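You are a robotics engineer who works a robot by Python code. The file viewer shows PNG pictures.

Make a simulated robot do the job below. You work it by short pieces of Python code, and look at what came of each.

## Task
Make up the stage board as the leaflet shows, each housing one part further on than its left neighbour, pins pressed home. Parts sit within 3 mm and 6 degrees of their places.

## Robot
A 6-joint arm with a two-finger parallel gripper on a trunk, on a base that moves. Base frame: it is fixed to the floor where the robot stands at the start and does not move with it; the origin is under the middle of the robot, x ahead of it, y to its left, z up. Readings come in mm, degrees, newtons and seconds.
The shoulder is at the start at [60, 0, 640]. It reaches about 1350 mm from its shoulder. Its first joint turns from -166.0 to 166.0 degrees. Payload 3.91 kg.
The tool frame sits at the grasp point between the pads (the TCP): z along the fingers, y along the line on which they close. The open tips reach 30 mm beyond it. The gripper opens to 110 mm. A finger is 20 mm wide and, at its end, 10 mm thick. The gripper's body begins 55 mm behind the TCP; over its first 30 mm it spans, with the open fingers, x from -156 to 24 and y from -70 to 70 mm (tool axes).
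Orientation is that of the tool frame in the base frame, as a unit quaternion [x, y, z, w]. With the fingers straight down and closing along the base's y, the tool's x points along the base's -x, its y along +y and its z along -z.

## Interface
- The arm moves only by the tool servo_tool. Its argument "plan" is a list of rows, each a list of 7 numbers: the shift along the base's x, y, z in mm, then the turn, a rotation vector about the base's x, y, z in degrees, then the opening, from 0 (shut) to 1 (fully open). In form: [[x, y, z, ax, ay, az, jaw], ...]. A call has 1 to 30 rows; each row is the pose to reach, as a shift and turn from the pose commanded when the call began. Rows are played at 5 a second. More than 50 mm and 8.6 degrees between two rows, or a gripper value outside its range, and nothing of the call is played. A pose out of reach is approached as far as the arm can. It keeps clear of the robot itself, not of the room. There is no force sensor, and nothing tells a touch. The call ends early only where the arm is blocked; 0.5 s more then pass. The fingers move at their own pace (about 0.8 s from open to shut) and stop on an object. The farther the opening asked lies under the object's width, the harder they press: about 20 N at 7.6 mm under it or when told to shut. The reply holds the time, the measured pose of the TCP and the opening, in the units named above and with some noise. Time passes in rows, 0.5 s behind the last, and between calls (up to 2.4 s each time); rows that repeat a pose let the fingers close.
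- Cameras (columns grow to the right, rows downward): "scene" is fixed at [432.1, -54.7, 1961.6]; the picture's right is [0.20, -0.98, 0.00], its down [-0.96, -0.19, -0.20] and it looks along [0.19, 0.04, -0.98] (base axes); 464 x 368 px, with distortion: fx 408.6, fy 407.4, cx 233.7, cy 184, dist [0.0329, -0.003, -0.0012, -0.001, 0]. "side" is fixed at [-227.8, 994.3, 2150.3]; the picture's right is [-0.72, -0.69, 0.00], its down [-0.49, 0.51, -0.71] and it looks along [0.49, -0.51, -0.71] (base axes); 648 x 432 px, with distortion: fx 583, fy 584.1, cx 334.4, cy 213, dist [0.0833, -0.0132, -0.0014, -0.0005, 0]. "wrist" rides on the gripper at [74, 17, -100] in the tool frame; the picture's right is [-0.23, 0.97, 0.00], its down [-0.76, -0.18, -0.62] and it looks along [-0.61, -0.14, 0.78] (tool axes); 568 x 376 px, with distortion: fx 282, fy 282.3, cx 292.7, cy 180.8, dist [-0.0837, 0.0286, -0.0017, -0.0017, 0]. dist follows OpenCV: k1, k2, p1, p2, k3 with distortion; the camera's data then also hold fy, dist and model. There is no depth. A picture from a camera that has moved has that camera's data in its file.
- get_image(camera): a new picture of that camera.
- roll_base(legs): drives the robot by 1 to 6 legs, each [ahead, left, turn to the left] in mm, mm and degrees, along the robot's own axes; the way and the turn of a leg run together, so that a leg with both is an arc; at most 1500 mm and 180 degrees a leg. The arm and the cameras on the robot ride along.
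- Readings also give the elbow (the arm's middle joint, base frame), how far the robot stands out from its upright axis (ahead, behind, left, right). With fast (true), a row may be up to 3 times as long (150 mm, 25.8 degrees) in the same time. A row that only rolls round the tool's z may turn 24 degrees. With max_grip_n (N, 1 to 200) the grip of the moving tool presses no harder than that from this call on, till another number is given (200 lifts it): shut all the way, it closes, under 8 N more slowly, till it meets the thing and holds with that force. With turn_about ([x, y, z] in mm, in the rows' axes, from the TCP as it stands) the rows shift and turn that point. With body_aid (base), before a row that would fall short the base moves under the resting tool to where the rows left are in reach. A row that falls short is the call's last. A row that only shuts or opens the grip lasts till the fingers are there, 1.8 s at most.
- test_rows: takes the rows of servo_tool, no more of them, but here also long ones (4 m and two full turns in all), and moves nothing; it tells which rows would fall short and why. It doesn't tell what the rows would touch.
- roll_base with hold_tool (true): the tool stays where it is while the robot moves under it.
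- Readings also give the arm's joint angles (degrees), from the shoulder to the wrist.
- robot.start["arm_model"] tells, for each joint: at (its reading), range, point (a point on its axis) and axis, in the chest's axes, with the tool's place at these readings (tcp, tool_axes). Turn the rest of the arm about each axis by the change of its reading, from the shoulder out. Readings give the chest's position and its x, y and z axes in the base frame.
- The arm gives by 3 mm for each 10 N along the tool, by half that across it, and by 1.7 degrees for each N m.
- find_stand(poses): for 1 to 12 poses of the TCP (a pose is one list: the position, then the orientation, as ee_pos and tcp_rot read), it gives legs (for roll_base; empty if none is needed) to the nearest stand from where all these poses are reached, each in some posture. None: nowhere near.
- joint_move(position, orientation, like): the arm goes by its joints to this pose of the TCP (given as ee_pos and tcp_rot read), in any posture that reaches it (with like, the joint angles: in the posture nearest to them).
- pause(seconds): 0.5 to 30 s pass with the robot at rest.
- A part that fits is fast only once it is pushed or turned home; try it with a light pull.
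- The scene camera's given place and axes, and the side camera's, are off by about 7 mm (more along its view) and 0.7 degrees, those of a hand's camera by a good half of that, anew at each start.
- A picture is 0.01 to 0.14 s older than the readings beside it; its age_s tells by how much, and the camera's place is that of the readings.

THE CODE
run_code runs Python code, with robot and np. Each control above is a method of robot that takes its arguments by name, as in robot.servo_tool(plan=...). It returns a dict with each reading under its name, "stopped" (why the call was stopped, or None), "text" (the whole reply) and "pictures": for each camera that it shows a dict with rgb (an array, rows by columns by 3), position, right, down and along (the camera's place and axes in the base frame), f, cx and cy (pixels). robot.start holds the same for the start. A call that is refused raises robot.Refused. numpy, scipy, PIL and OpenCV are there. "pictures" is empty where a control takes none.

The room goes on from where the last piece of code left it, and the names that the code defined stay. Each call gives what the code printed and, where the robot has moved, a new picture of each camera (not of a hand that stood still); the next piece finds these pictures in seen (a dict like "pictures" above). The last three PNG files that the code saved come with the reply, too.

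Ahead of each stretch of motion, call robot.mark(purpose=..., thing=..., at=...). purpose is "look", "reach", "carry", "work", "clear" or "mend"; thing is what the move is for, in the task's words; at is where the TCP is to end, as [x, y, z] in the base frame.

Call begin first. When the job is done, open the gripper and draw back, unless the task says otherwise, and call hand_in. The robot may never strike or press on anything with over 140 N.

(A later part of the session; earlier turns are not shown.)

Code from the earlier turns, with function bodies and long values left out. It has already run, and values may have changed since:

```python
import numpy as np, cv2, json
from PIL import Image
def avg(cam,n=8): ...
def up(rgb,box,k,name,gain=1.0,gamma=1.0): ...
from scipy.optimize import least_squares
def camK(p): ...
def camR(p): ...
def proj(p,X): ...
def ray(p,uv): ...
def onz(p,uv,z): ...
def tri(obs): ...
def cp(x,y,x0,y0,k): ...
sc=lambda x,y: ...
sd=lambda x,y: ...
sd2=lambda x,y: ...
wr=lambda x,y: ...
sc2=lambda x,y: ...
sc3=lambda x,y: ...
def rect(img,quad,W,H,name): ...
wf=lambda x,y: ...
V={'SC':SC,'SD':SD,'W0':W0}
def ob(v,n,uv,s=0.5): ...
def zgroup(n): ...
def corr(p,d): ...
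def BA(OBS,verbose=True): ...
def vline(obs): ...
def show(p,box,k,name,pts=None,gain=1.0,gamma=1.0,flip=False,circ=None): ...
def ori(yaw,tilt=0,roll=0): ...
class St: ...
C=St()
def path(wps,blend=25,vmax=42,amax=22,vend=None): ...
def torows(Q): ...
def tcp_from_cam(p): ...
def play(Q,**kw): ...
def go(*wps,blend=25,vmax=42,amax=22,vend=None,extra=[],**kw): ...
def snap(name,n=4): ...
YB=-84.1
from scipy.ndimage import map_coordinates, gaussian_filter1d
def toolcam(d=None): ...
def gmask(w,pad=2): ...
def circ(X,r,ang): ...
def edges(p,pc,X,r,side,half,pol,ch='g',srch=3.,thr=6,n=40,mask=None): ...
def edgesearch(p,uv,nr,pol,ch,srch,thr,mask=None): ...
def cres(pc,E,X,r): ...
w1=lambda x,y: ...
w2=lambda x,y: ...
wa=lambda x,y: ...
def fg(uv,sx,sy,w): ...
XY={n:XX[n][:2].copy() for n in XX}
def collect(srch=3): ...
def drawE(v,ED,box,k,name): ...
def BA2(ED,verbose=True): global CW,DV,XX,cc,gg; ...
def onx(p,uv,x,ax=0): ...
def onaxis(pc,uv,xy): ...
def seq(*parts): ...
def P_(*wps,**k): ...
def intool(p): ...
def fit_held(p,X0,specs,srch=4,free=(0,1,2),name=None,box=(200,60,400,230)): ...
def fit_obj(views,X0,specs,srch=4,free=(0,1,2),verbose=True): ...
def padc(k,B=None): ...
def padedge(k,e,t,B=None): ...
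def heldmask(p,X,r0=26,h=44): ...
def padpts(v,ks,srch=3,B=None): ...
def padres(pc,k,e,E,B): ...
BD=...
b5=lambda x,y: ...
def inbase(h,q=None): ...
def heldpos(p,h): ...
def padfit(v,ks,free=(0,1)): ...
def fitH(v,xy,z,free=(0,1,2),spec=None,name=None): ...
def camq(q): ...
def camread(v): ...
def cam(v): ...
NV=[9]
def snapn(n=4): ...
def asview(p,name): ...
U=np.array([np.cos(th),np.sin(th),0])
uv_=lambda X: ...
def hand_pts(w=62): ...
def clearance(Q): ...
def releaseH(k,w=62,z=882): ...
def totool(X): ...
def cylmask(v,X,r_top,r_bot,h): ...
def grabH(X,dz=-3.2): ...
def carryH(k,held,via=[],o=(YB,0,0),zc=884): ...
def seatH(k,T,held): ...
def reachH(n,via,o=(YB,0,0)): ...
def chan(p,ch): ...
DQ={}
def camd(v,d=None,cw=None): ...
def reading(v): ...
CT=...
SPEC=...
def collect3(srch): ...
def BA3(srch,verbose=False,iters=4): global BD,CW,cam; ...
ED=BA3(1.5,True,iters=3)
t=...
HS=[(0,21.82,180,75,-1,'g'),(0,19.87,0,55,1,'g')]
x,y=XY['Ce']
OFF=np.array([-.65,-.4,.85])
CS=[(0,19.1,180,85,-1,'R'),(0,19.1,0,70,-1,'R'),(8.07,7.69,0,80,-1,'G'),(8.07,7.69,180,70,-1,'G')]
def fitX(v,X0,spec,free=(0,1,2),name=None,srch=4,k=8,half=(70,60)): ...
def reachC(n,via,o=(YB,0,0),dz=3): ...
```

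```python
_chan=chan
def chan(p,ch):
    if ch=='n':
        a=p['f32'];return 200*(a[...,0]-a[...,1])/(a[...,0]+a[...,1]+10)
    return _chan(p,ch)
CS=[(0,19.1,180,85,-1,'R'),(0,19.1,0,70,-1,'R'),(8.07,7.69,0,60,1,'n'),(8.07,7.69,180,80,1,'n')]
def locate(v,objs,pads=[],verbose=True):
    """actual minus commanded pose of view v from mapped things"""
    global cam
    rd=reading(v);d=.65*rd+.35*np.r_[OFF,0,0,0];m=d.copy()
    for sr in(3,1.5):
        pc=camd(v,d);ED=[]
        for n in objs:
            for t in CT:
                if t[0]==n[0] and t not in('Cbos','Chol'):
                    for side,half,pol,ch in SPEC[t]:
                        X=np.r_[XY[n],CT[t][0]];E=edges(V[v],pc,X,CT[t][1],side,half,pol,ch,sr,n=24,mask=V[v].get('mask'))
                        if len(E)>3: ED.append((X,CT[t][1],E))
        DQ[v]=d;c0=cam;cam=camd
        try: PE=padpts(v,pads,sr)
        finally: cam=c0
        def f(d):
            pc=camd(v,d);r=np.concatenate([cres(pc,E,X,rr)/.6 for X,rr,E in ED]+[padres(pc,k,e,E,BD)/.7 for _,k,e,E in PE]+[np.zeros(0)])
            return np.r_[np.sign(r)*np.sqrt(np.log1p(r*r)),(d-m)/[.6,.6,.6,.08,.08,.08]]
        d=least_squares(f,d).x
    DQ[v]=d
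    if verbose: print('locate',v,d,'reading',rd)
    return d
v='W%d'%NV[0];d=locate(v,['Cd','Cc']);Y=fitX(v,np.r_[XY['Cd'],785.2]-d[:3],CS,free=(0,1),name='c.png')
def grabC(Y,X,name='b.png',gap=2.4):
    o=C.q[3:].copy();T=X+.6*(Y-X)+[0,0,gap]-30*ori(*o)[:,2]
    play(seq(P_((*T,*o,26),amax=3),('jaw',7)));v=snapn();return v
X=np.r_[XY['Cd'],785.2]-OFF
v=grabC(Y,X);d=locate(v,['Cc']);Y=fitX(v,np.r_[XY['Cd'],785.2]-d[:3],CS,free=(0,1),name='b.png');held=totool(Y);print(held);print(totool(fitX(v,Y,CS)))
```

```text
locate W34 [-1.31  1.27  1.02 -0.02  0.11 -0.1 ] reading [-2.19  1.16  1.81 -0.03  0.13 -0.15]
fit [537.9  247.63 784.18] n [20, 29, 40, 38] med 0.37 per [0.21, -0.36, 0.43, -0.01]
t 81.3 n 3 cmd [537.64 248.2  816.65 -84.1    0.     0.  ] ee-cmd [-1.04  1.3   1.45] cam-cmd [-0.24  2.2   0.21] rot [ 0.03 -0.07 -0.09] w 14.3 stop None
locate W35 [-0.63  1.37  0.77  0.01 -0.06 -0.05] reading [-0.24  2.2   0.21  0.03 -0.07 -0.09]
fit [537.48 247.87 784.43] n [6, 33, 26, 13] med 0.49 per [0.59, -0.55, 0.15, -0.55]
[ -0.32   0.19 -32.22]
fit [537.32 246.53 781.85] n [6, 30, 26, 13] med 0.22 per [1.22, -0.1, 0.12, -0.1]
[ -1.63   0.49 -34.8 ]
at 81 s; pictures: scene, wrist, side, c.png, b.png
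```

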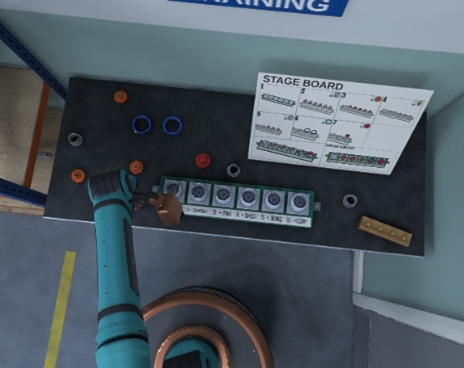

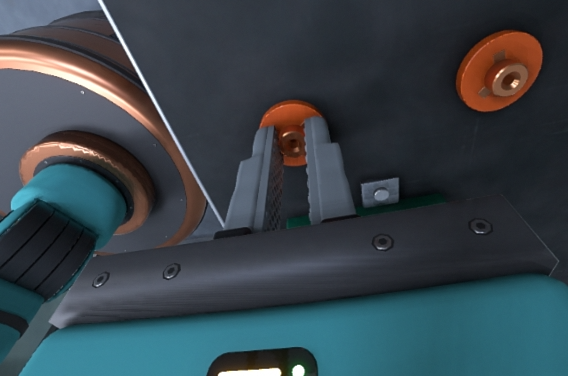

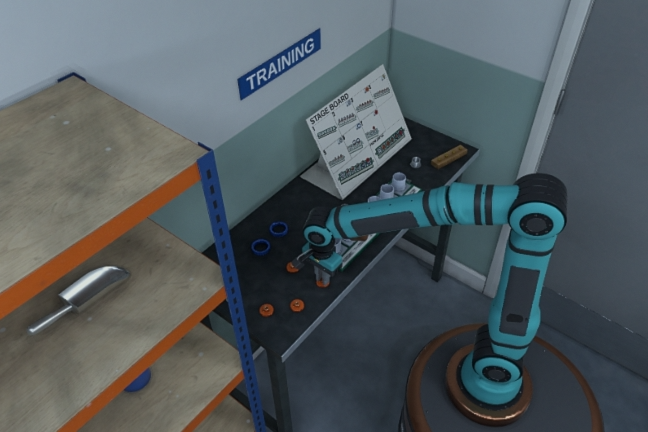

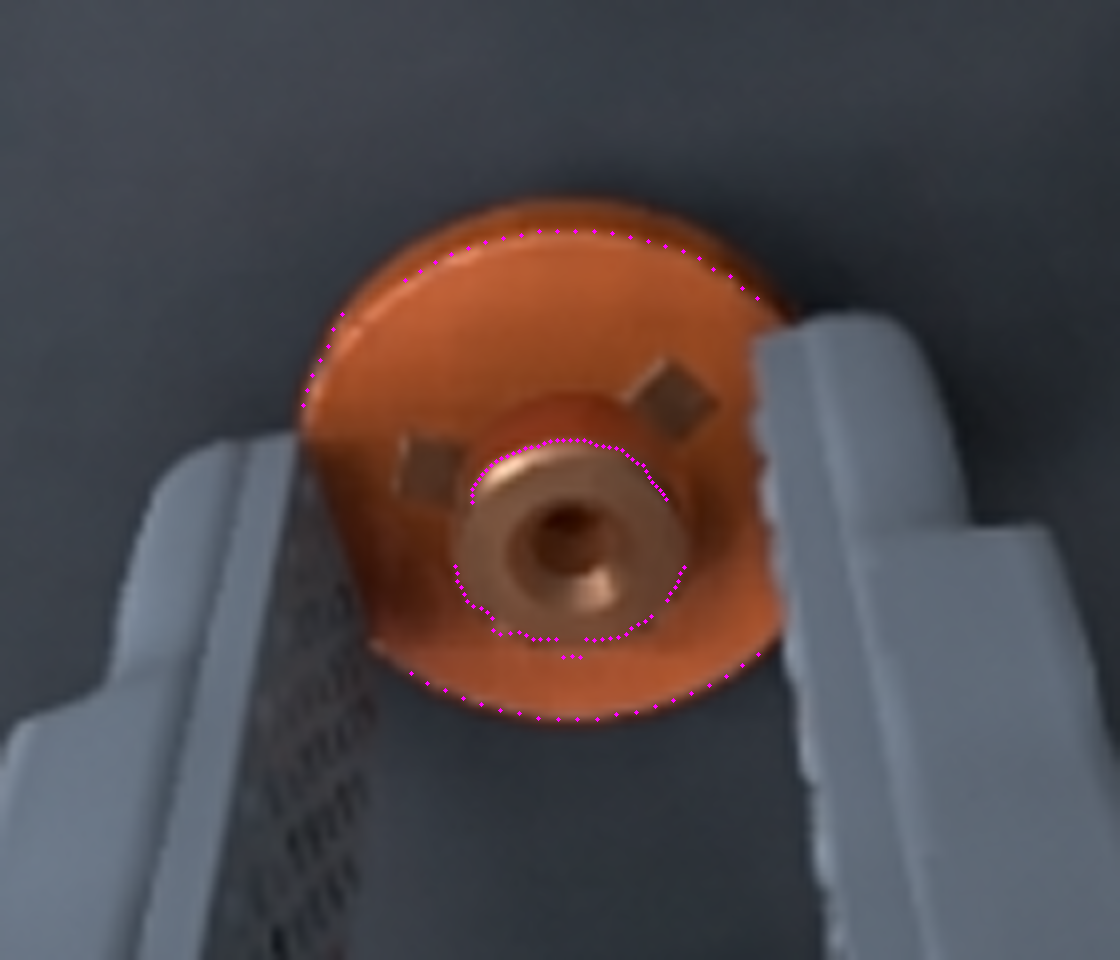

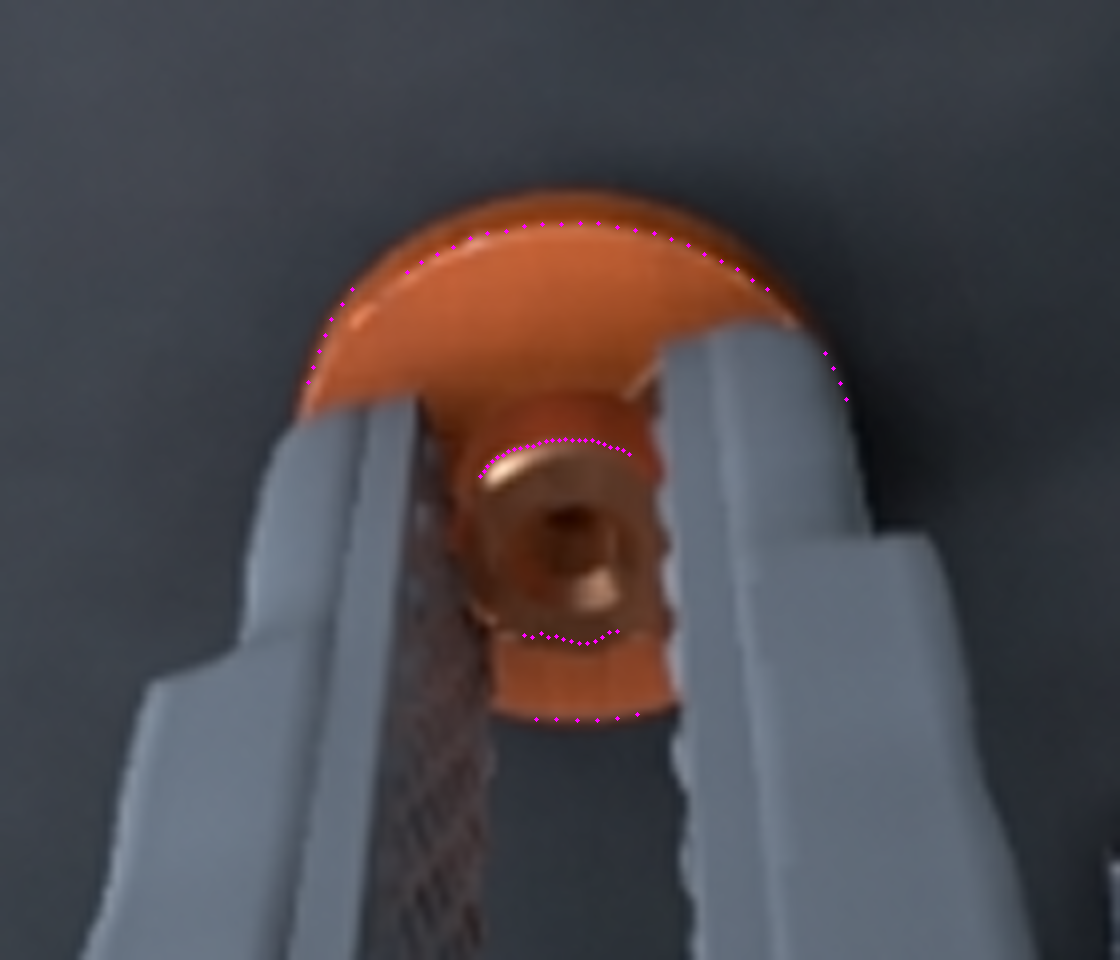

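```python
held=np.array([-.45,0.1,-32.2]);ZR=840.16
def carryC(k,held,via=[],o=(YB,0,0)):
    T=np.r_[XY['Q%d'%k],ZR+6.5+3]-OFF-inbase(held,np.r_[0,0,0,o])
    robot.mark(purpose='carry',thing='contact',at=[round(T[0]),round(T[1]),round(T[2]-11)])
    x,y=C.q[:2]
    Q=path([(x,y,min(897,C.q[2]+60),*C.q[3:],7),*via,(T[0],T[1],902,*o,7),(*T,*o,7)],blend=22,vend=8);print(clearance(Q));play(Q);return snapn()
v=carryC(2,held,via=[(560,215,900,YB,0,0,7)])
show(V[v],(210,40,380,200),7,'a.png');
```

```text
{'wall': 277, 'rack': 214, 'rwall': 514, 'leaf': 129}
t 83.7 n 10 cmd [601.07  72.21 881.01 -84.1    0.     0.  ] ee-cmd [-2.77  0.39 -0.51] cam-cmd [-1.88  0.77  0.37] rot [ 0.   -0.08 -0.19] w 14.3 stop None
at 84 s; pictures: scene, wrist, side, a.png
```

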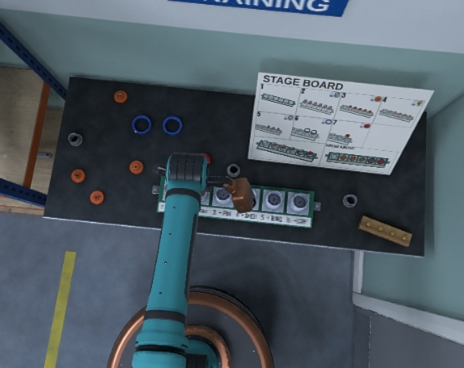

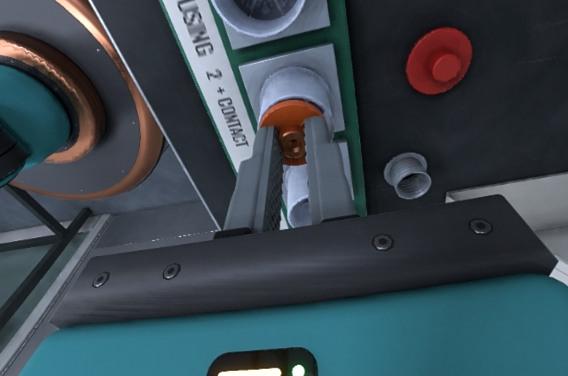

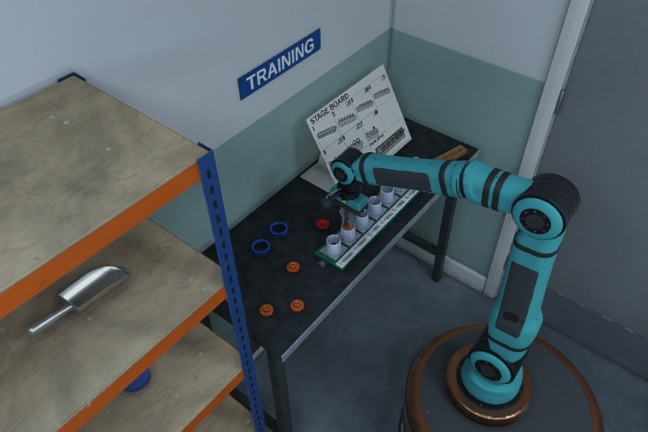

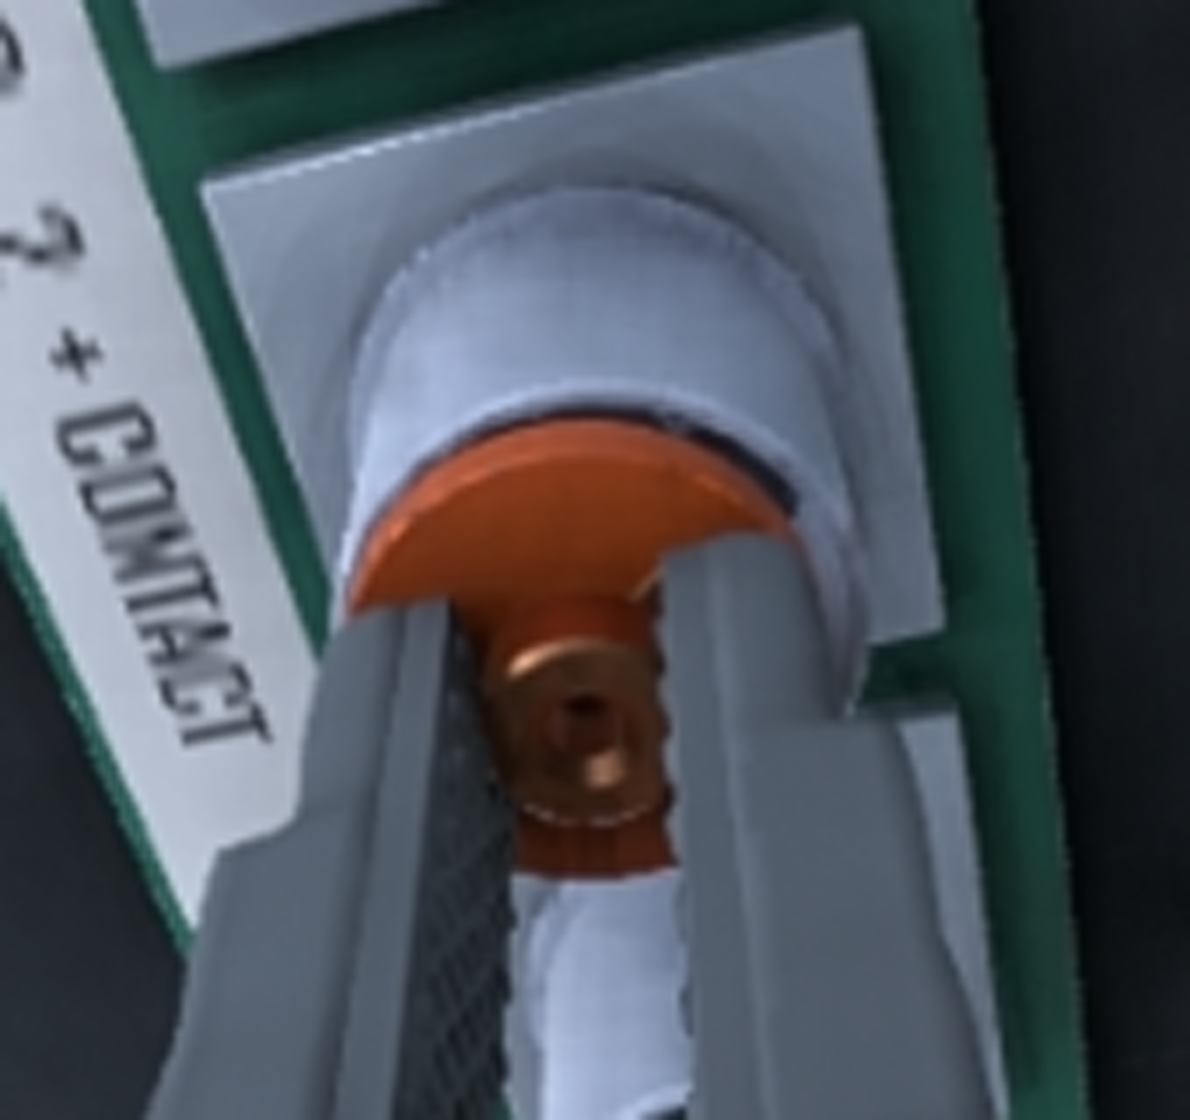

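```python
def overlay(v,circles,box,k,name,pc=None,gain=1.2):
    im=show(V[v],box,k,None,gain=gain,gamma=.85).copy();pc=pc or cam(v);a=np.linspace(0,2*np.pi,90,endpoint=False)
    for X,r,col in circles:
        for u,w in proj(pc,circ(X,r,a)): cv2.circle(im,(int(round((u-box[0]+.5)*k-.5)),int(round((w-box[1]+.5)*k-.5))),1,col,-1)
    Image.fromarray(im).save(name)
def measC(v,k,held,objs=[],name='a.png'):
    Y=C.q[:3]+inbase(held);V[v]['mask']=cylmask(v,Y,19.1,19.1,6.5)
    d=locate(v,objs,[j for j in(k-1,k,k+1) if 0<j<7]);Qc=np.r_[XY['Q%d'%k],ZR]-d[:3]
    e=Y-Qc;print('disc top minus rim centre',e)
    overlay(v,[(Qc,19.87,(0,255,0)),(Qc,21.82,(0,255,0)),(Y,19.1,(255,0,255)),(Y-[0,0,6.5],19.1,(0,255,255))],(240,70,350,180),10,name)
    return e
e=measC(v,2,held,['K','Sb'])
```

```text
locate W36 [-1.89  1.27  0.32 -0.05 -0.05 -0.16] reading [-1.88  0.77  0.37  0.   -0.08 -0.19]
disc top minus rim centre [-1.24  1.67  8.97]
at 84 s; pictures: a.png
```

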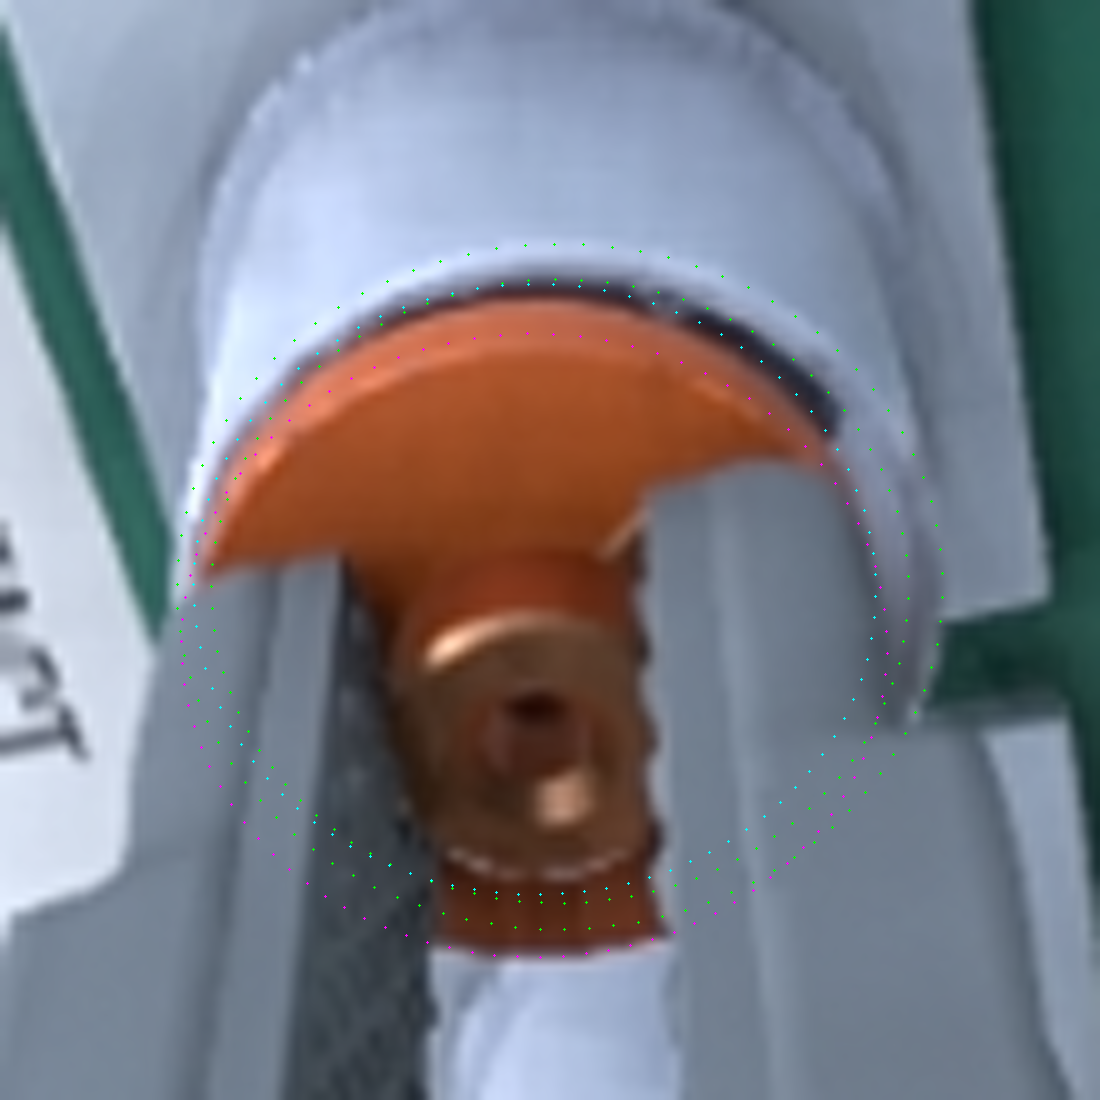

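```python
def insertC(k,e,held,objs=[],g=.85,tip=1.2):
    x,y=C.q[:2]-g*e[:2];z0=C.q[2];gap=-held[2]-30;z1=z0-e[2]-gap+tip;o=C.q[3:].copy()
    play([np.array([x,y,z0+(z1-z0)*f,*o,7]) for f in(.05,.25,.55,.82,1)])
    v=snapn();return v,measC(v,k,held,objs,'b.png')
v,e2=insertC(2,e,held,['K','Sb'])
```

```text
t 85.1 n 5 cmd [602.12  70.8  871.04 -84.1    0.     0.  ] ee-cmd [-1.92 -0.2   0.86] cam-cmd [-0.13  0.31  1.05] rot [-0.09 -0.18 -0.09] w 14.3 stop None
locate W37 [-1.53  1.09  0.95 -0.1  -0.1  -0.14] reading [-0.13  0.31  1.05 -0.09 -0.18 -0.09]
disc top minus rim centre [ 0.17  0.08 -0.38]
at 85 s; pictures: scene, wrist, side, b.png
```

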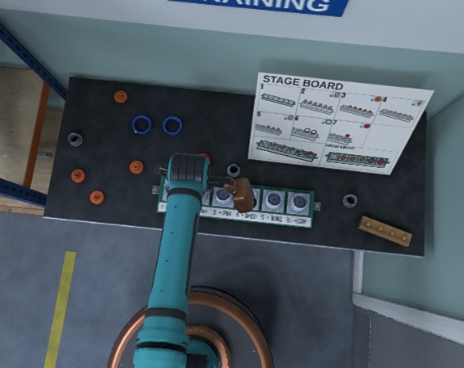

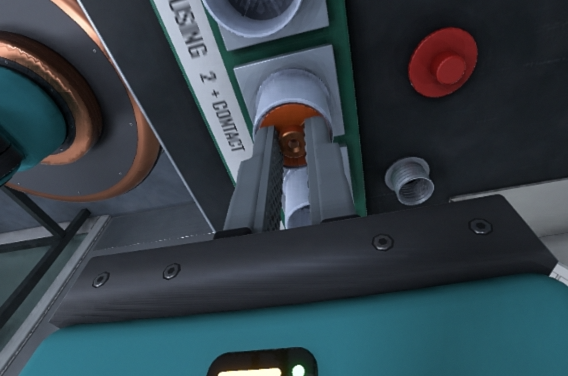

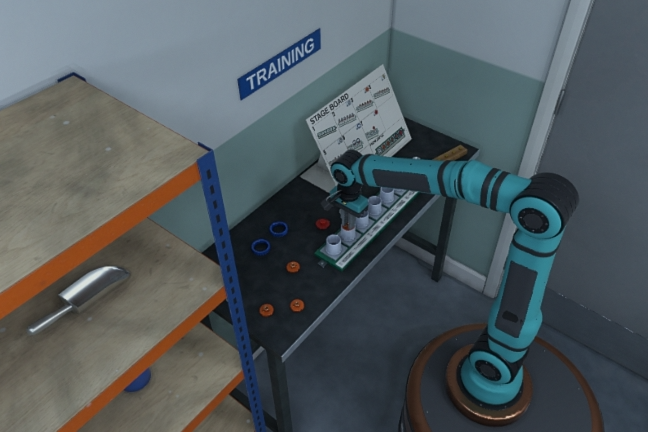

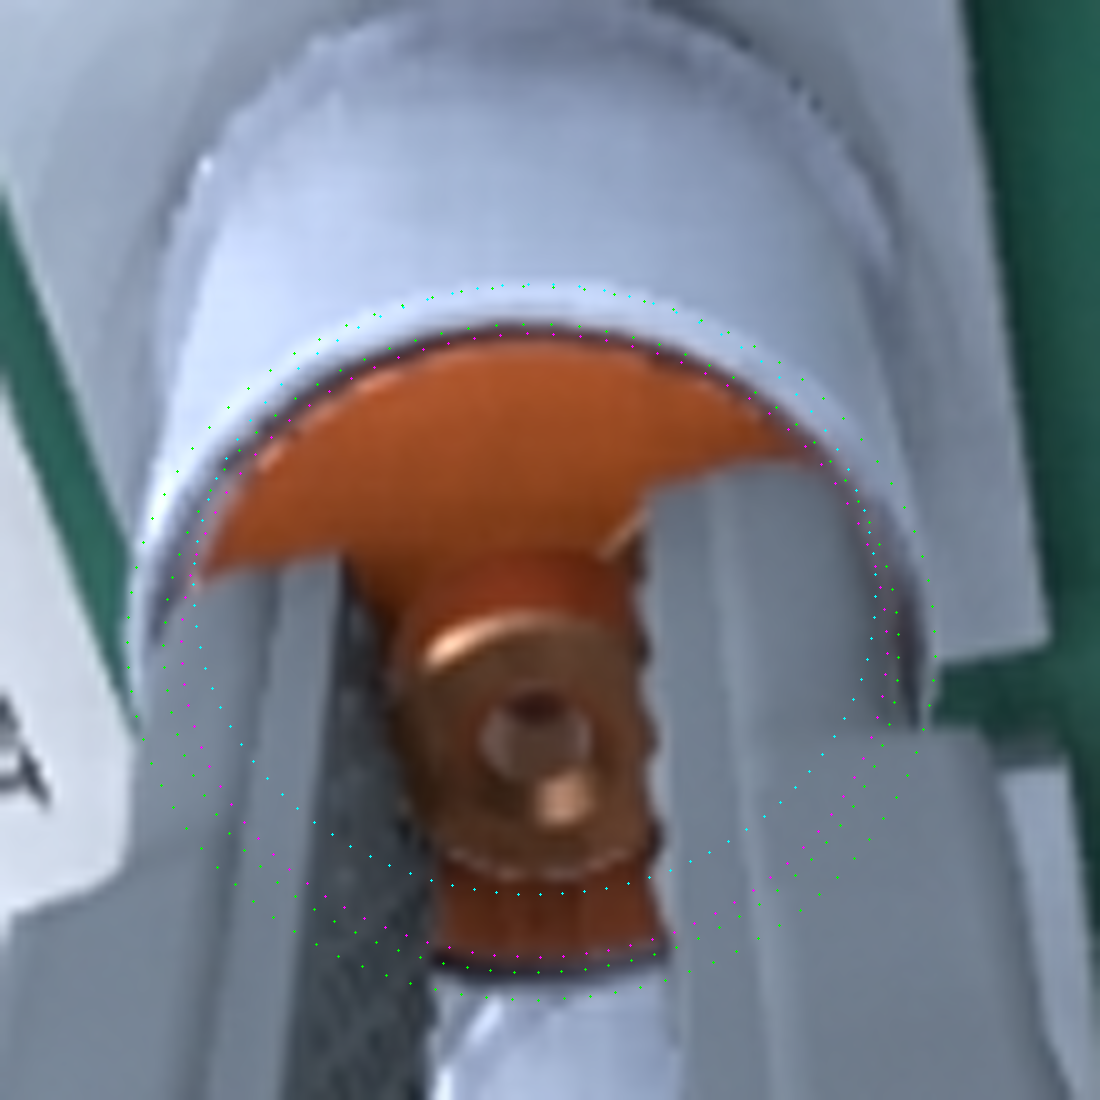

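```python
QS=[(0,21.82,180,40,-1,'g'),(0,19.87,0,55,1,'g')]
CI={}
def releaseC(k,objs=[],up=22,name='a.png'):
    x,y,z=C.q[:3];o=C.q[3:].copy();robot.mark(purpose='clear',thing='contact',at=[round(x),round(y),round(z+up)])
    play(seq(('jaw',22),P_((x,y,z+up,*o,32))));v=snapn();d=locate(v,objs,[j for j in(k-1,k,k+1) if 0<j<7])
    Qc=fitX(v,np.r_[XY['Q%d'%k],ZR]-d[:3],QS,free=(0,1));print('housing moved',Qc[:2]+d[:2]-XY['Q%d'%k])
    overlay(v,[(Qc,19.87,(0,255,0)),(Qc-[0,0,29],19.1,(255,0,255)),(Qc-[0,0,21],7.69,(0,255,255))],(240,45,350,160),10,name,gain=1.5)
    return v,Qc
v,Qc=releaseC(2,['K','Sb'])
```

```text
t 86.7 n 3 cmd [602.12  70.8  893.04 -84.1    0.     0.  ] ee-cmd [-0.32  1.2  -1.54] cam-cmd [-0.75  0.98  0.26] rot [-0.05  0.18 -0.16] w 32.5 stop None
locate W38 [-0.62  1.15  0.24 -0.08  0.09 -0.15] reading [-0.75  0.98  0.26 -0.05  0.18 -0.16]
fit [601.92  70.55 839.92] n [35, 40] med 0.14 per [-0.14, -0.12]
housing moved [0.93 0.35]
at 87 s; pictures: scene, wrist, side, a.png
```

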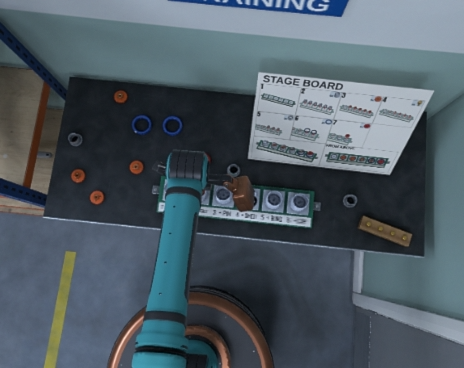

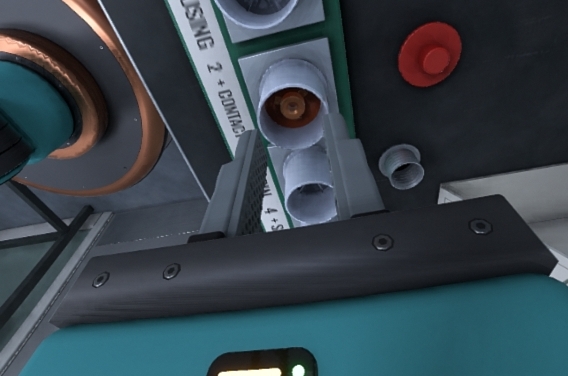

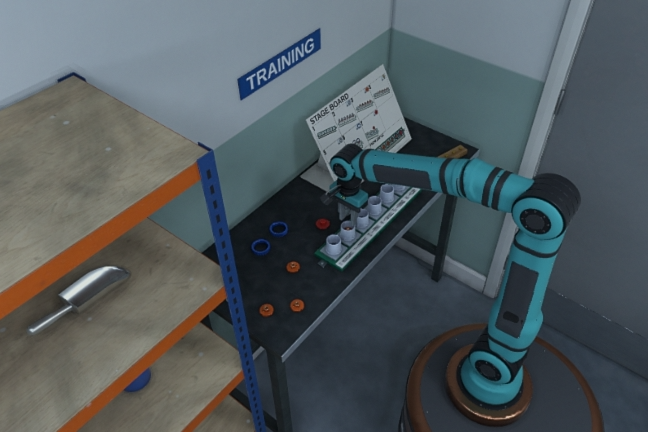

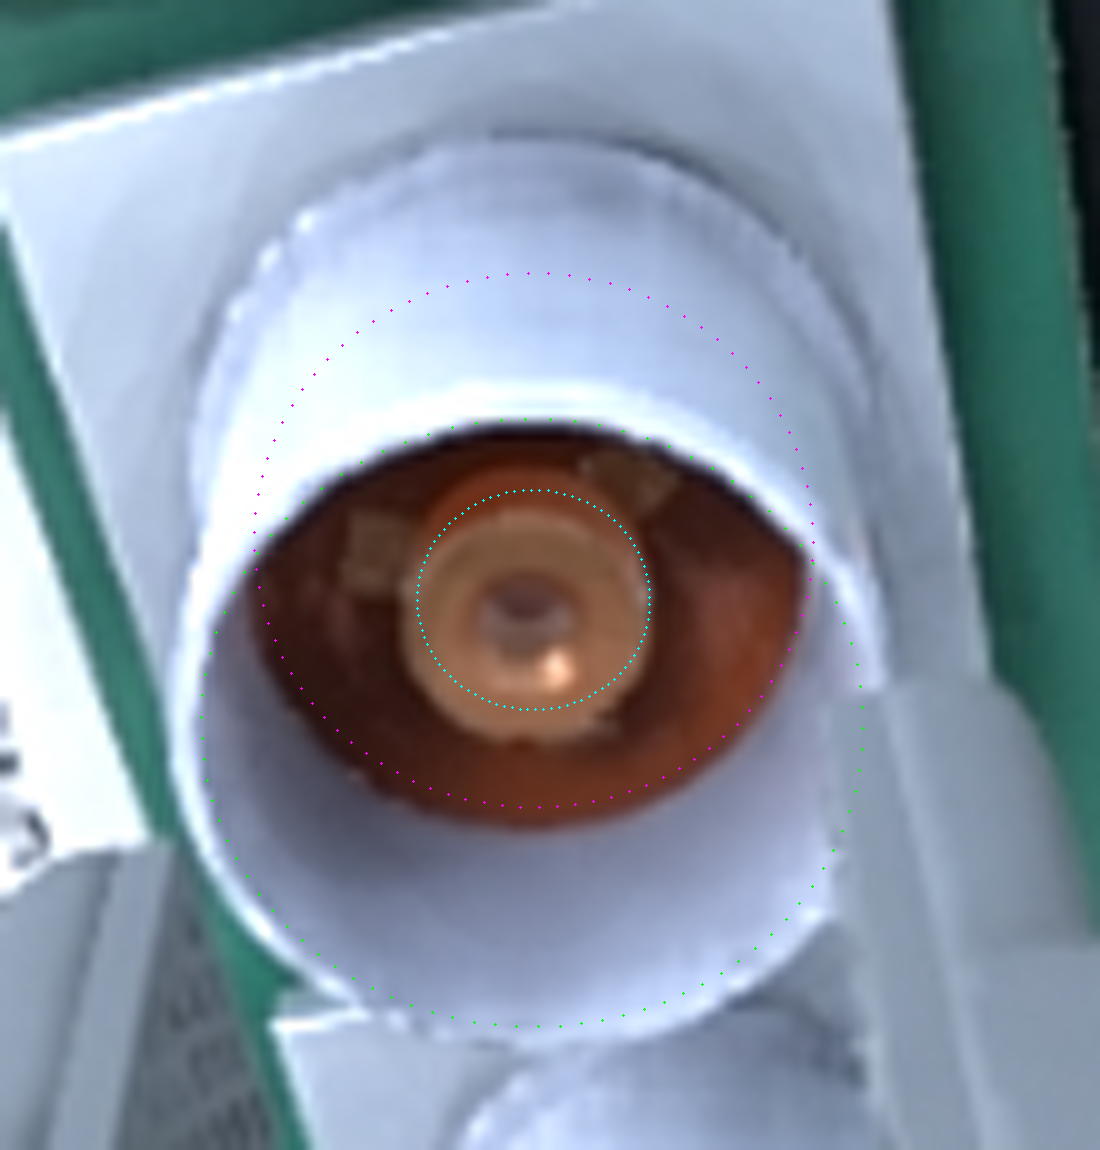

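```python
# hub height in empty housings
for vv,n,zr in[('W9','Hc',821.98),('W19','Hd',821.98),('W24','He',821.98),('W8','Q6',840.16),('W13','Q5',840.16),('W33','Q1',840.16)]:
    pc=camd(vv);best=[]
    for dz in np.arange(28,40,.5):
        for rr in np.arange(7,10,.25):
            d_=pc['position'][:2]-XY[n];a=np.arctan2(d_[1],d_[0])+np.radians(np.linspace(60,300,40));X=np.r_[XY[n],zr-dz];im=chan(V[vv],'g')
            g_=[map_coordinates(im,proj(pc,circ(X,rr+s_,a)).T[::-1],order=1).mean() for s_ in(-.5,.5)];best.append((g_[0]-g_[1],dz,rr))
    print(vv,np.round(max(best),2))
BS=[(0,19.1,180,80,1,'B'),(8.07,7.69,0,180,-1,'G')]
for fr in[(0,1,2),(0,1)]:
    Y=fitX(v,Qc-[0,0,25.5],BS,free=fr,name='a.png',srch=3);print('disc top rel rim',Y-Qc)
```

```text
W9 [16.92 31.5   7.75]
W19 [13.27 33.    8.25]
W24 [12.21 32.5   8.  ]
W8 [16.95 33.    8.25]
W13 [18.17 32.    8.  ]
W33 [18.75 33.5   8.25]
fit [601.43  71.06 815.53] n [40, 38] med 0.19 per [-0.12, 0.44]
disc top rel rim [ -0.49   0.5  -24.4 ]
fit [601.34  70.52 814.42] n [39, 38] med 0.13 per [0.0, 0.5]
disc top rel rim [ -0.58  -0.04 -25.5 ]
at 87 s; pictures: a.png
```

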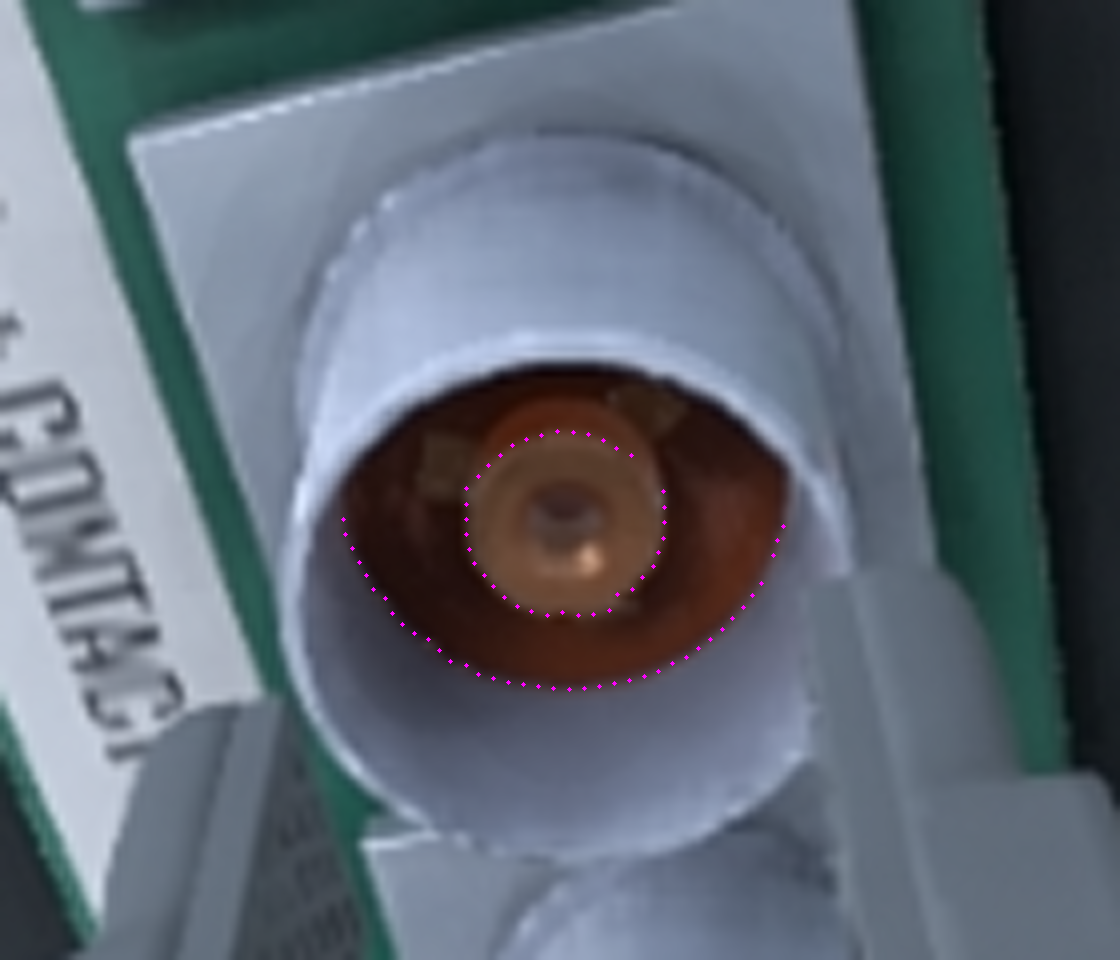

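```python
XY['Q2']=XY['Q2']+[.93,.35]
CS=[(0,19.1,180,85,-1,'R'),(0,18.8,0,60,-1,'R'),(8.07,7.69,0,60,1,'n'),(8.07,7.69,180,80,1,'n')]
def pickC(n,via,others,o=(YB,0,0)):
    X=np.r_[XY[n],785.2]-OFF;T=X+[0,0,2.4]-30*ori(*o)[:,2]
    robot.mark(purpose='reach',thing='contact',at=[round(a) for a in T])
    Q=path([*via,(T[0],T[1],T[2]+40,*o,30),(T[0],T[1],T[2]+3,*o,28)],blend=30,vend=10);print(clearance(Q));play(Q)
    v=snapn();d=locate(v,[n]+others);Y=fitX(v,np.r_[XY[n],785.2]-d[:3],CS,free=(0,1));print('seen-map',Y-X)
    assert np.abs(Y-X).max()<4
    T=X+.85*(Y-X)+[0,0,2.4]-30*ori(*o)[:,2]
    play(seq(P_((*T,*o,26),amax=3),('jaw',7)));v=snapn();Y0=C.q[:3]+inbase([0,0,-32.4]);V[v]['mask']=cylmask(v,Y0+[0,0,8],8,8,8)
    d2=locate(v,others) if others else .5*reading(v)+.5*d
    Y=fitX(v,np.r_[Y0[:2],785.2-.5*(d[2]+d2[2])],CS,free=(0,1),name='c.png');h=totool(Y);print('held',h);return h
held=pickC('Cc',[(632,225,888,YB,0,0,30)],['Cd'][:0]+['Rb','Cb'])
v=carryC(3,held,via=[(635,215,900,YB,0,0,7)]);e=measC(v,3,held,['Sb'])
```

```text
{'wall': 215, 'rack': 201, 'rwall': 524, 'leaf': 124}
t 89.0 n 9 cmd [642.15 271.8  819.75 -84.1    0.     0.  ] ee-cmd [-0.65  1.4   1.55] cam-cmd [-0.89 -0.15  2.62] rot [-0.07 -0.13 -0.2 ] w 28.2 stop None
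locate W39 [-0.1   0.77  1.42 -0.11 -0.24 -0.25] reading [-0.89 -0.15  2.62 -0.07 -0.13 -0.2 ]
fit [641.76 270.89 783.78] n [19, 32, 40, 34] med 0.38 per [0.34, -0.08, 0.42, 0.43]
seen-map [-0.38 -0.91 -0.57]
t 90.1 n 3 cmd [641.82 271.03 816.27 -84.1    0.     0.  ] ee-cmd [-1.22 -0.83  1.73] cam-cmd [-0.88 -0.42  2.2 ] rot [-0.22 -0.16 -0.33] w 14.7 stop None
locate W40 [-0.47  0.35  1.16 -0.14 -0.1  -0.24] reading [-0.88 -0.42  2.2  -0.22 -0.16 -0.33]
fit [641.74 271.5  783.91] n [6, 35, 27, 13] med 0.32 per [0.81, -0.14, 0.12, -0.49]
held [  0.47   0.03 -32.36]
{'wall': 215, 'rack': 202, 'rwall': 442, 'leaf': 122}
t 93.0 n 12 cmd [608.63   1.14 881.17 -84.1    0.     0.  ] ee-cmd [-1.83 -2.24  2.33] cam-cmd [-0.36 -1.31  2.01] rot [-0.14 -0.07 -0.18] w 14.7 stop None
locate W41 [-0.84 -1.18  1.9  -0.12 -0.07 -0.21] reading [-0.36 -1.31  2.01 -0.14 -0.07 -0.18]
disc top minus rim centre [-0.19 -0.78 10.55]
at 93 s; pictures: scene, wrist, side, c.png, a.png
```

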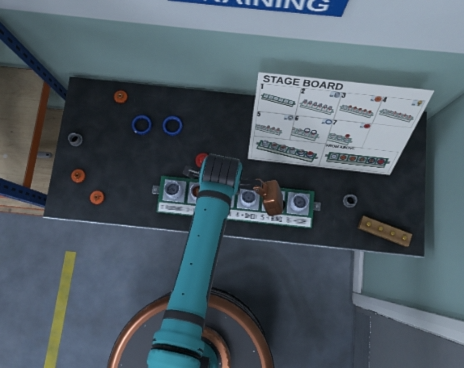

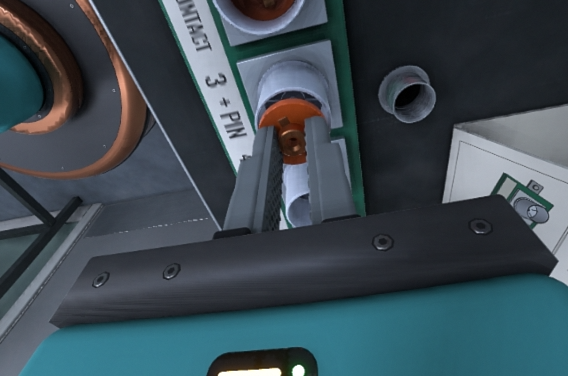

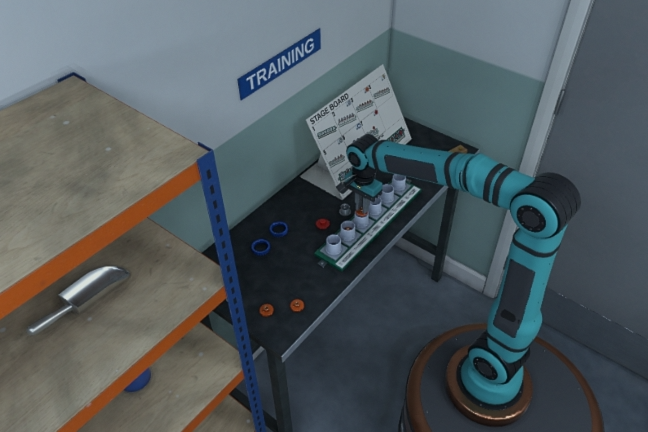

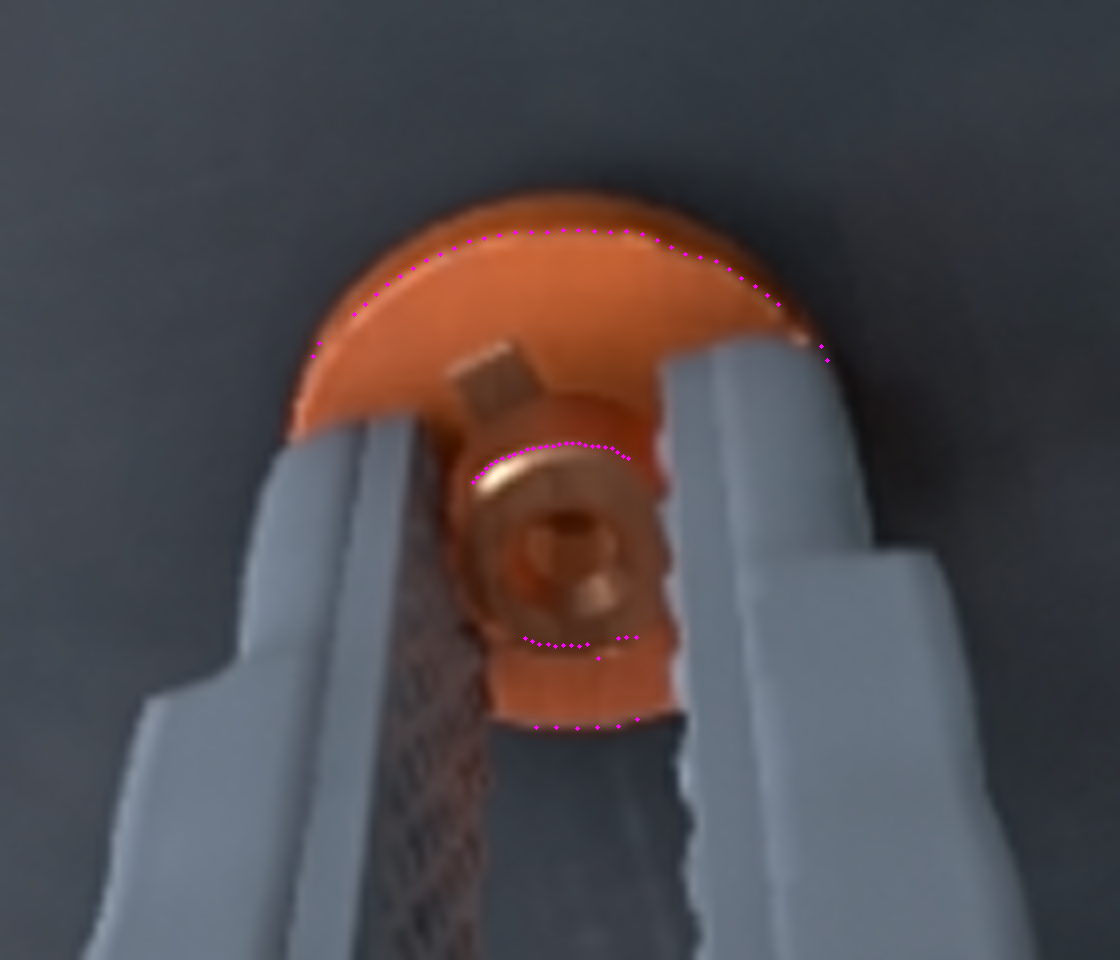

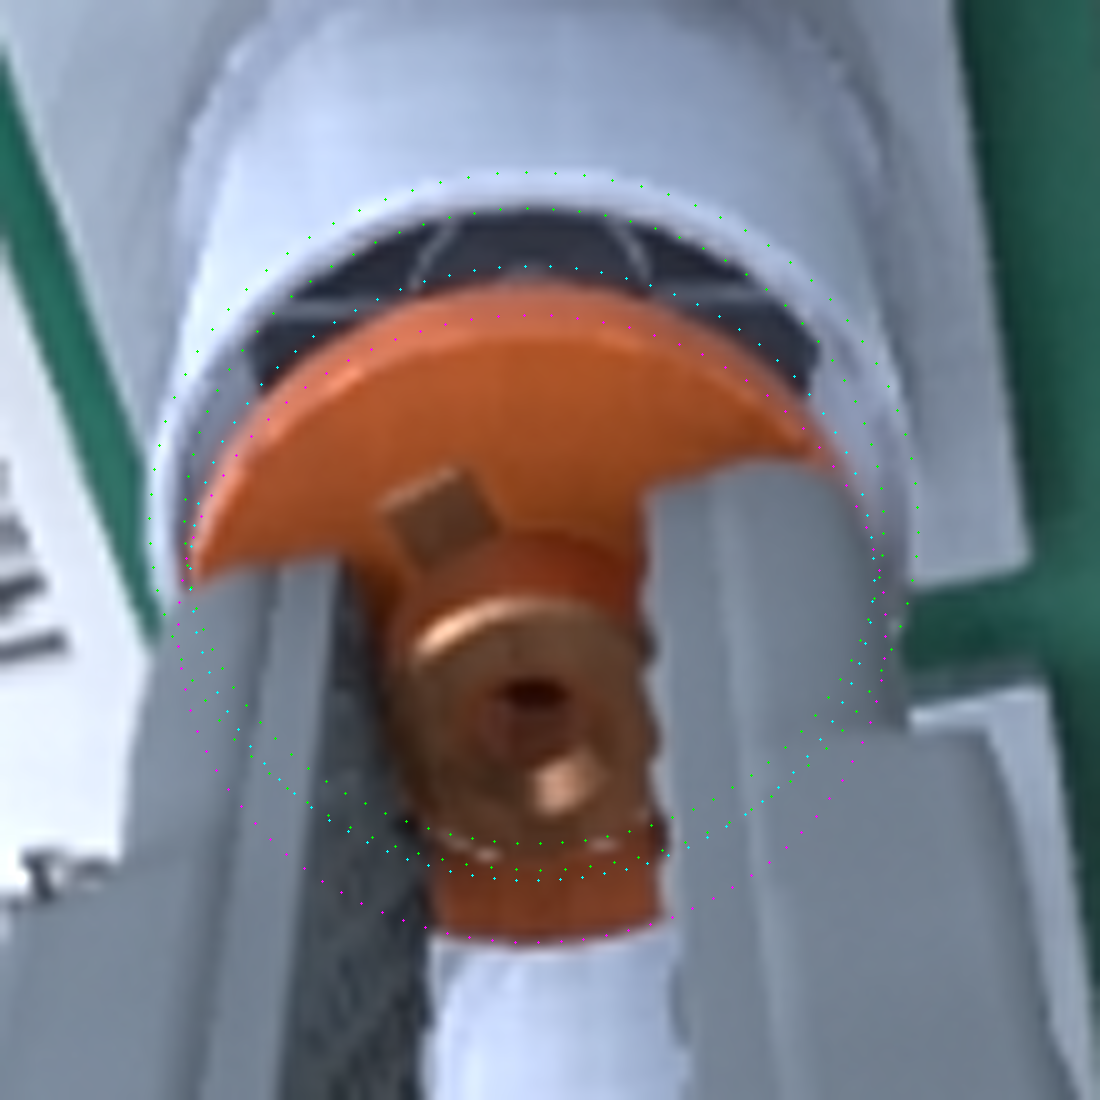

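```python
held[0]-=.25;e[1]-=.25
v,e2=insertC(3,e,held,['Sb'])
def finishC(k,e2,objs):
    assert np.linalg.norm(e2[:2])<1.3 and e2[2]<1.2,e2
    v,Qc=releaseC(k,objs);d=DQ[v];XY['Q%d'%k]=Qc[:2]+d[:2]
    Y=fitX(v,Qc-[0,0,25.8],BS,free=(0,1),name='a.png',srch=3);CI[k]=Y[:2]+d[:2];print('contact rel housing',Y-Qc,'housing rel pad',XY['Q%d'%k]-padc(k)[:2])
finishC(3,e2,['Sb'])
```

```text
t 94.3 n 5 cmd [608.79   2.02 869.46 -84.1    0.     0.  ] ee-cmd [-2.09 -1.12  1.64] cam-cmd [-0.29 -1.25  1.49] rot [-0.06 -0.2  -0.19] w 14.7 stop None
locate W42 [-0.83 -0.23  1.15 -0.04 -0.14 -0.19] reading [-0.29 -1.25  1.49 -0.06 -0.2  -0.19]
disc top minus rim centre [ 0.01  0.8  -1.91]
t 100.3 n 3 cmd [608.79   2.02 891.46 -84.1    0.     0.  ] ee-cmd [-0.99 -2.22  0.14] cam-cmd [-0.5  -1.26  0.45] rot [-0.01 -0.04 -0.21] w 17.0 stop None
locate W43 [-0.39 -0.78  0.92 -0.02 -0.07 -0.21] reading [-0.57 -1.15  0.54 -0.   -0.05 -0.21]
Traceback (most recent call last):
  File "code47", line 7, in releaseC
    Qc=fitX(v,np.r_[XY['Q%d'%k],ZR]-d[:3],QS,free=(0,1));print('housing moved',Qc[:2]+d[:2]-XY['Q%d'%k])
  File "code42", line 5, in fitX
    X,E=fit_obj([(V[v],cam(v))],X0,spec,srch,free)
        ~~~~~~~^^^^^^^^^^^^^^^^^^^^^^^^^^^^^^^^^^^
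  File "code14", line 36, in fit_obj
    S=least_squares(f,X[free],loss='cauchy',f_scale=.5);X[free]=S.x
  File "code14", line 35, in f
    Y=X.copy();Y[free]=v;return np.concatenate([cres(pc,e,Y+[0,0,dz],rr) for pc,dz,rr,e in E])
                                ~~~~~~~~~~~~~~^^^^^^^^^^^^^^^^^^^^^^^^^^^^^^^^^^^^^^^^^^^^^^^^
ValueError: need at least one array to concatenate
at 101 s; pictures: scene, wrist, side, b.png
```

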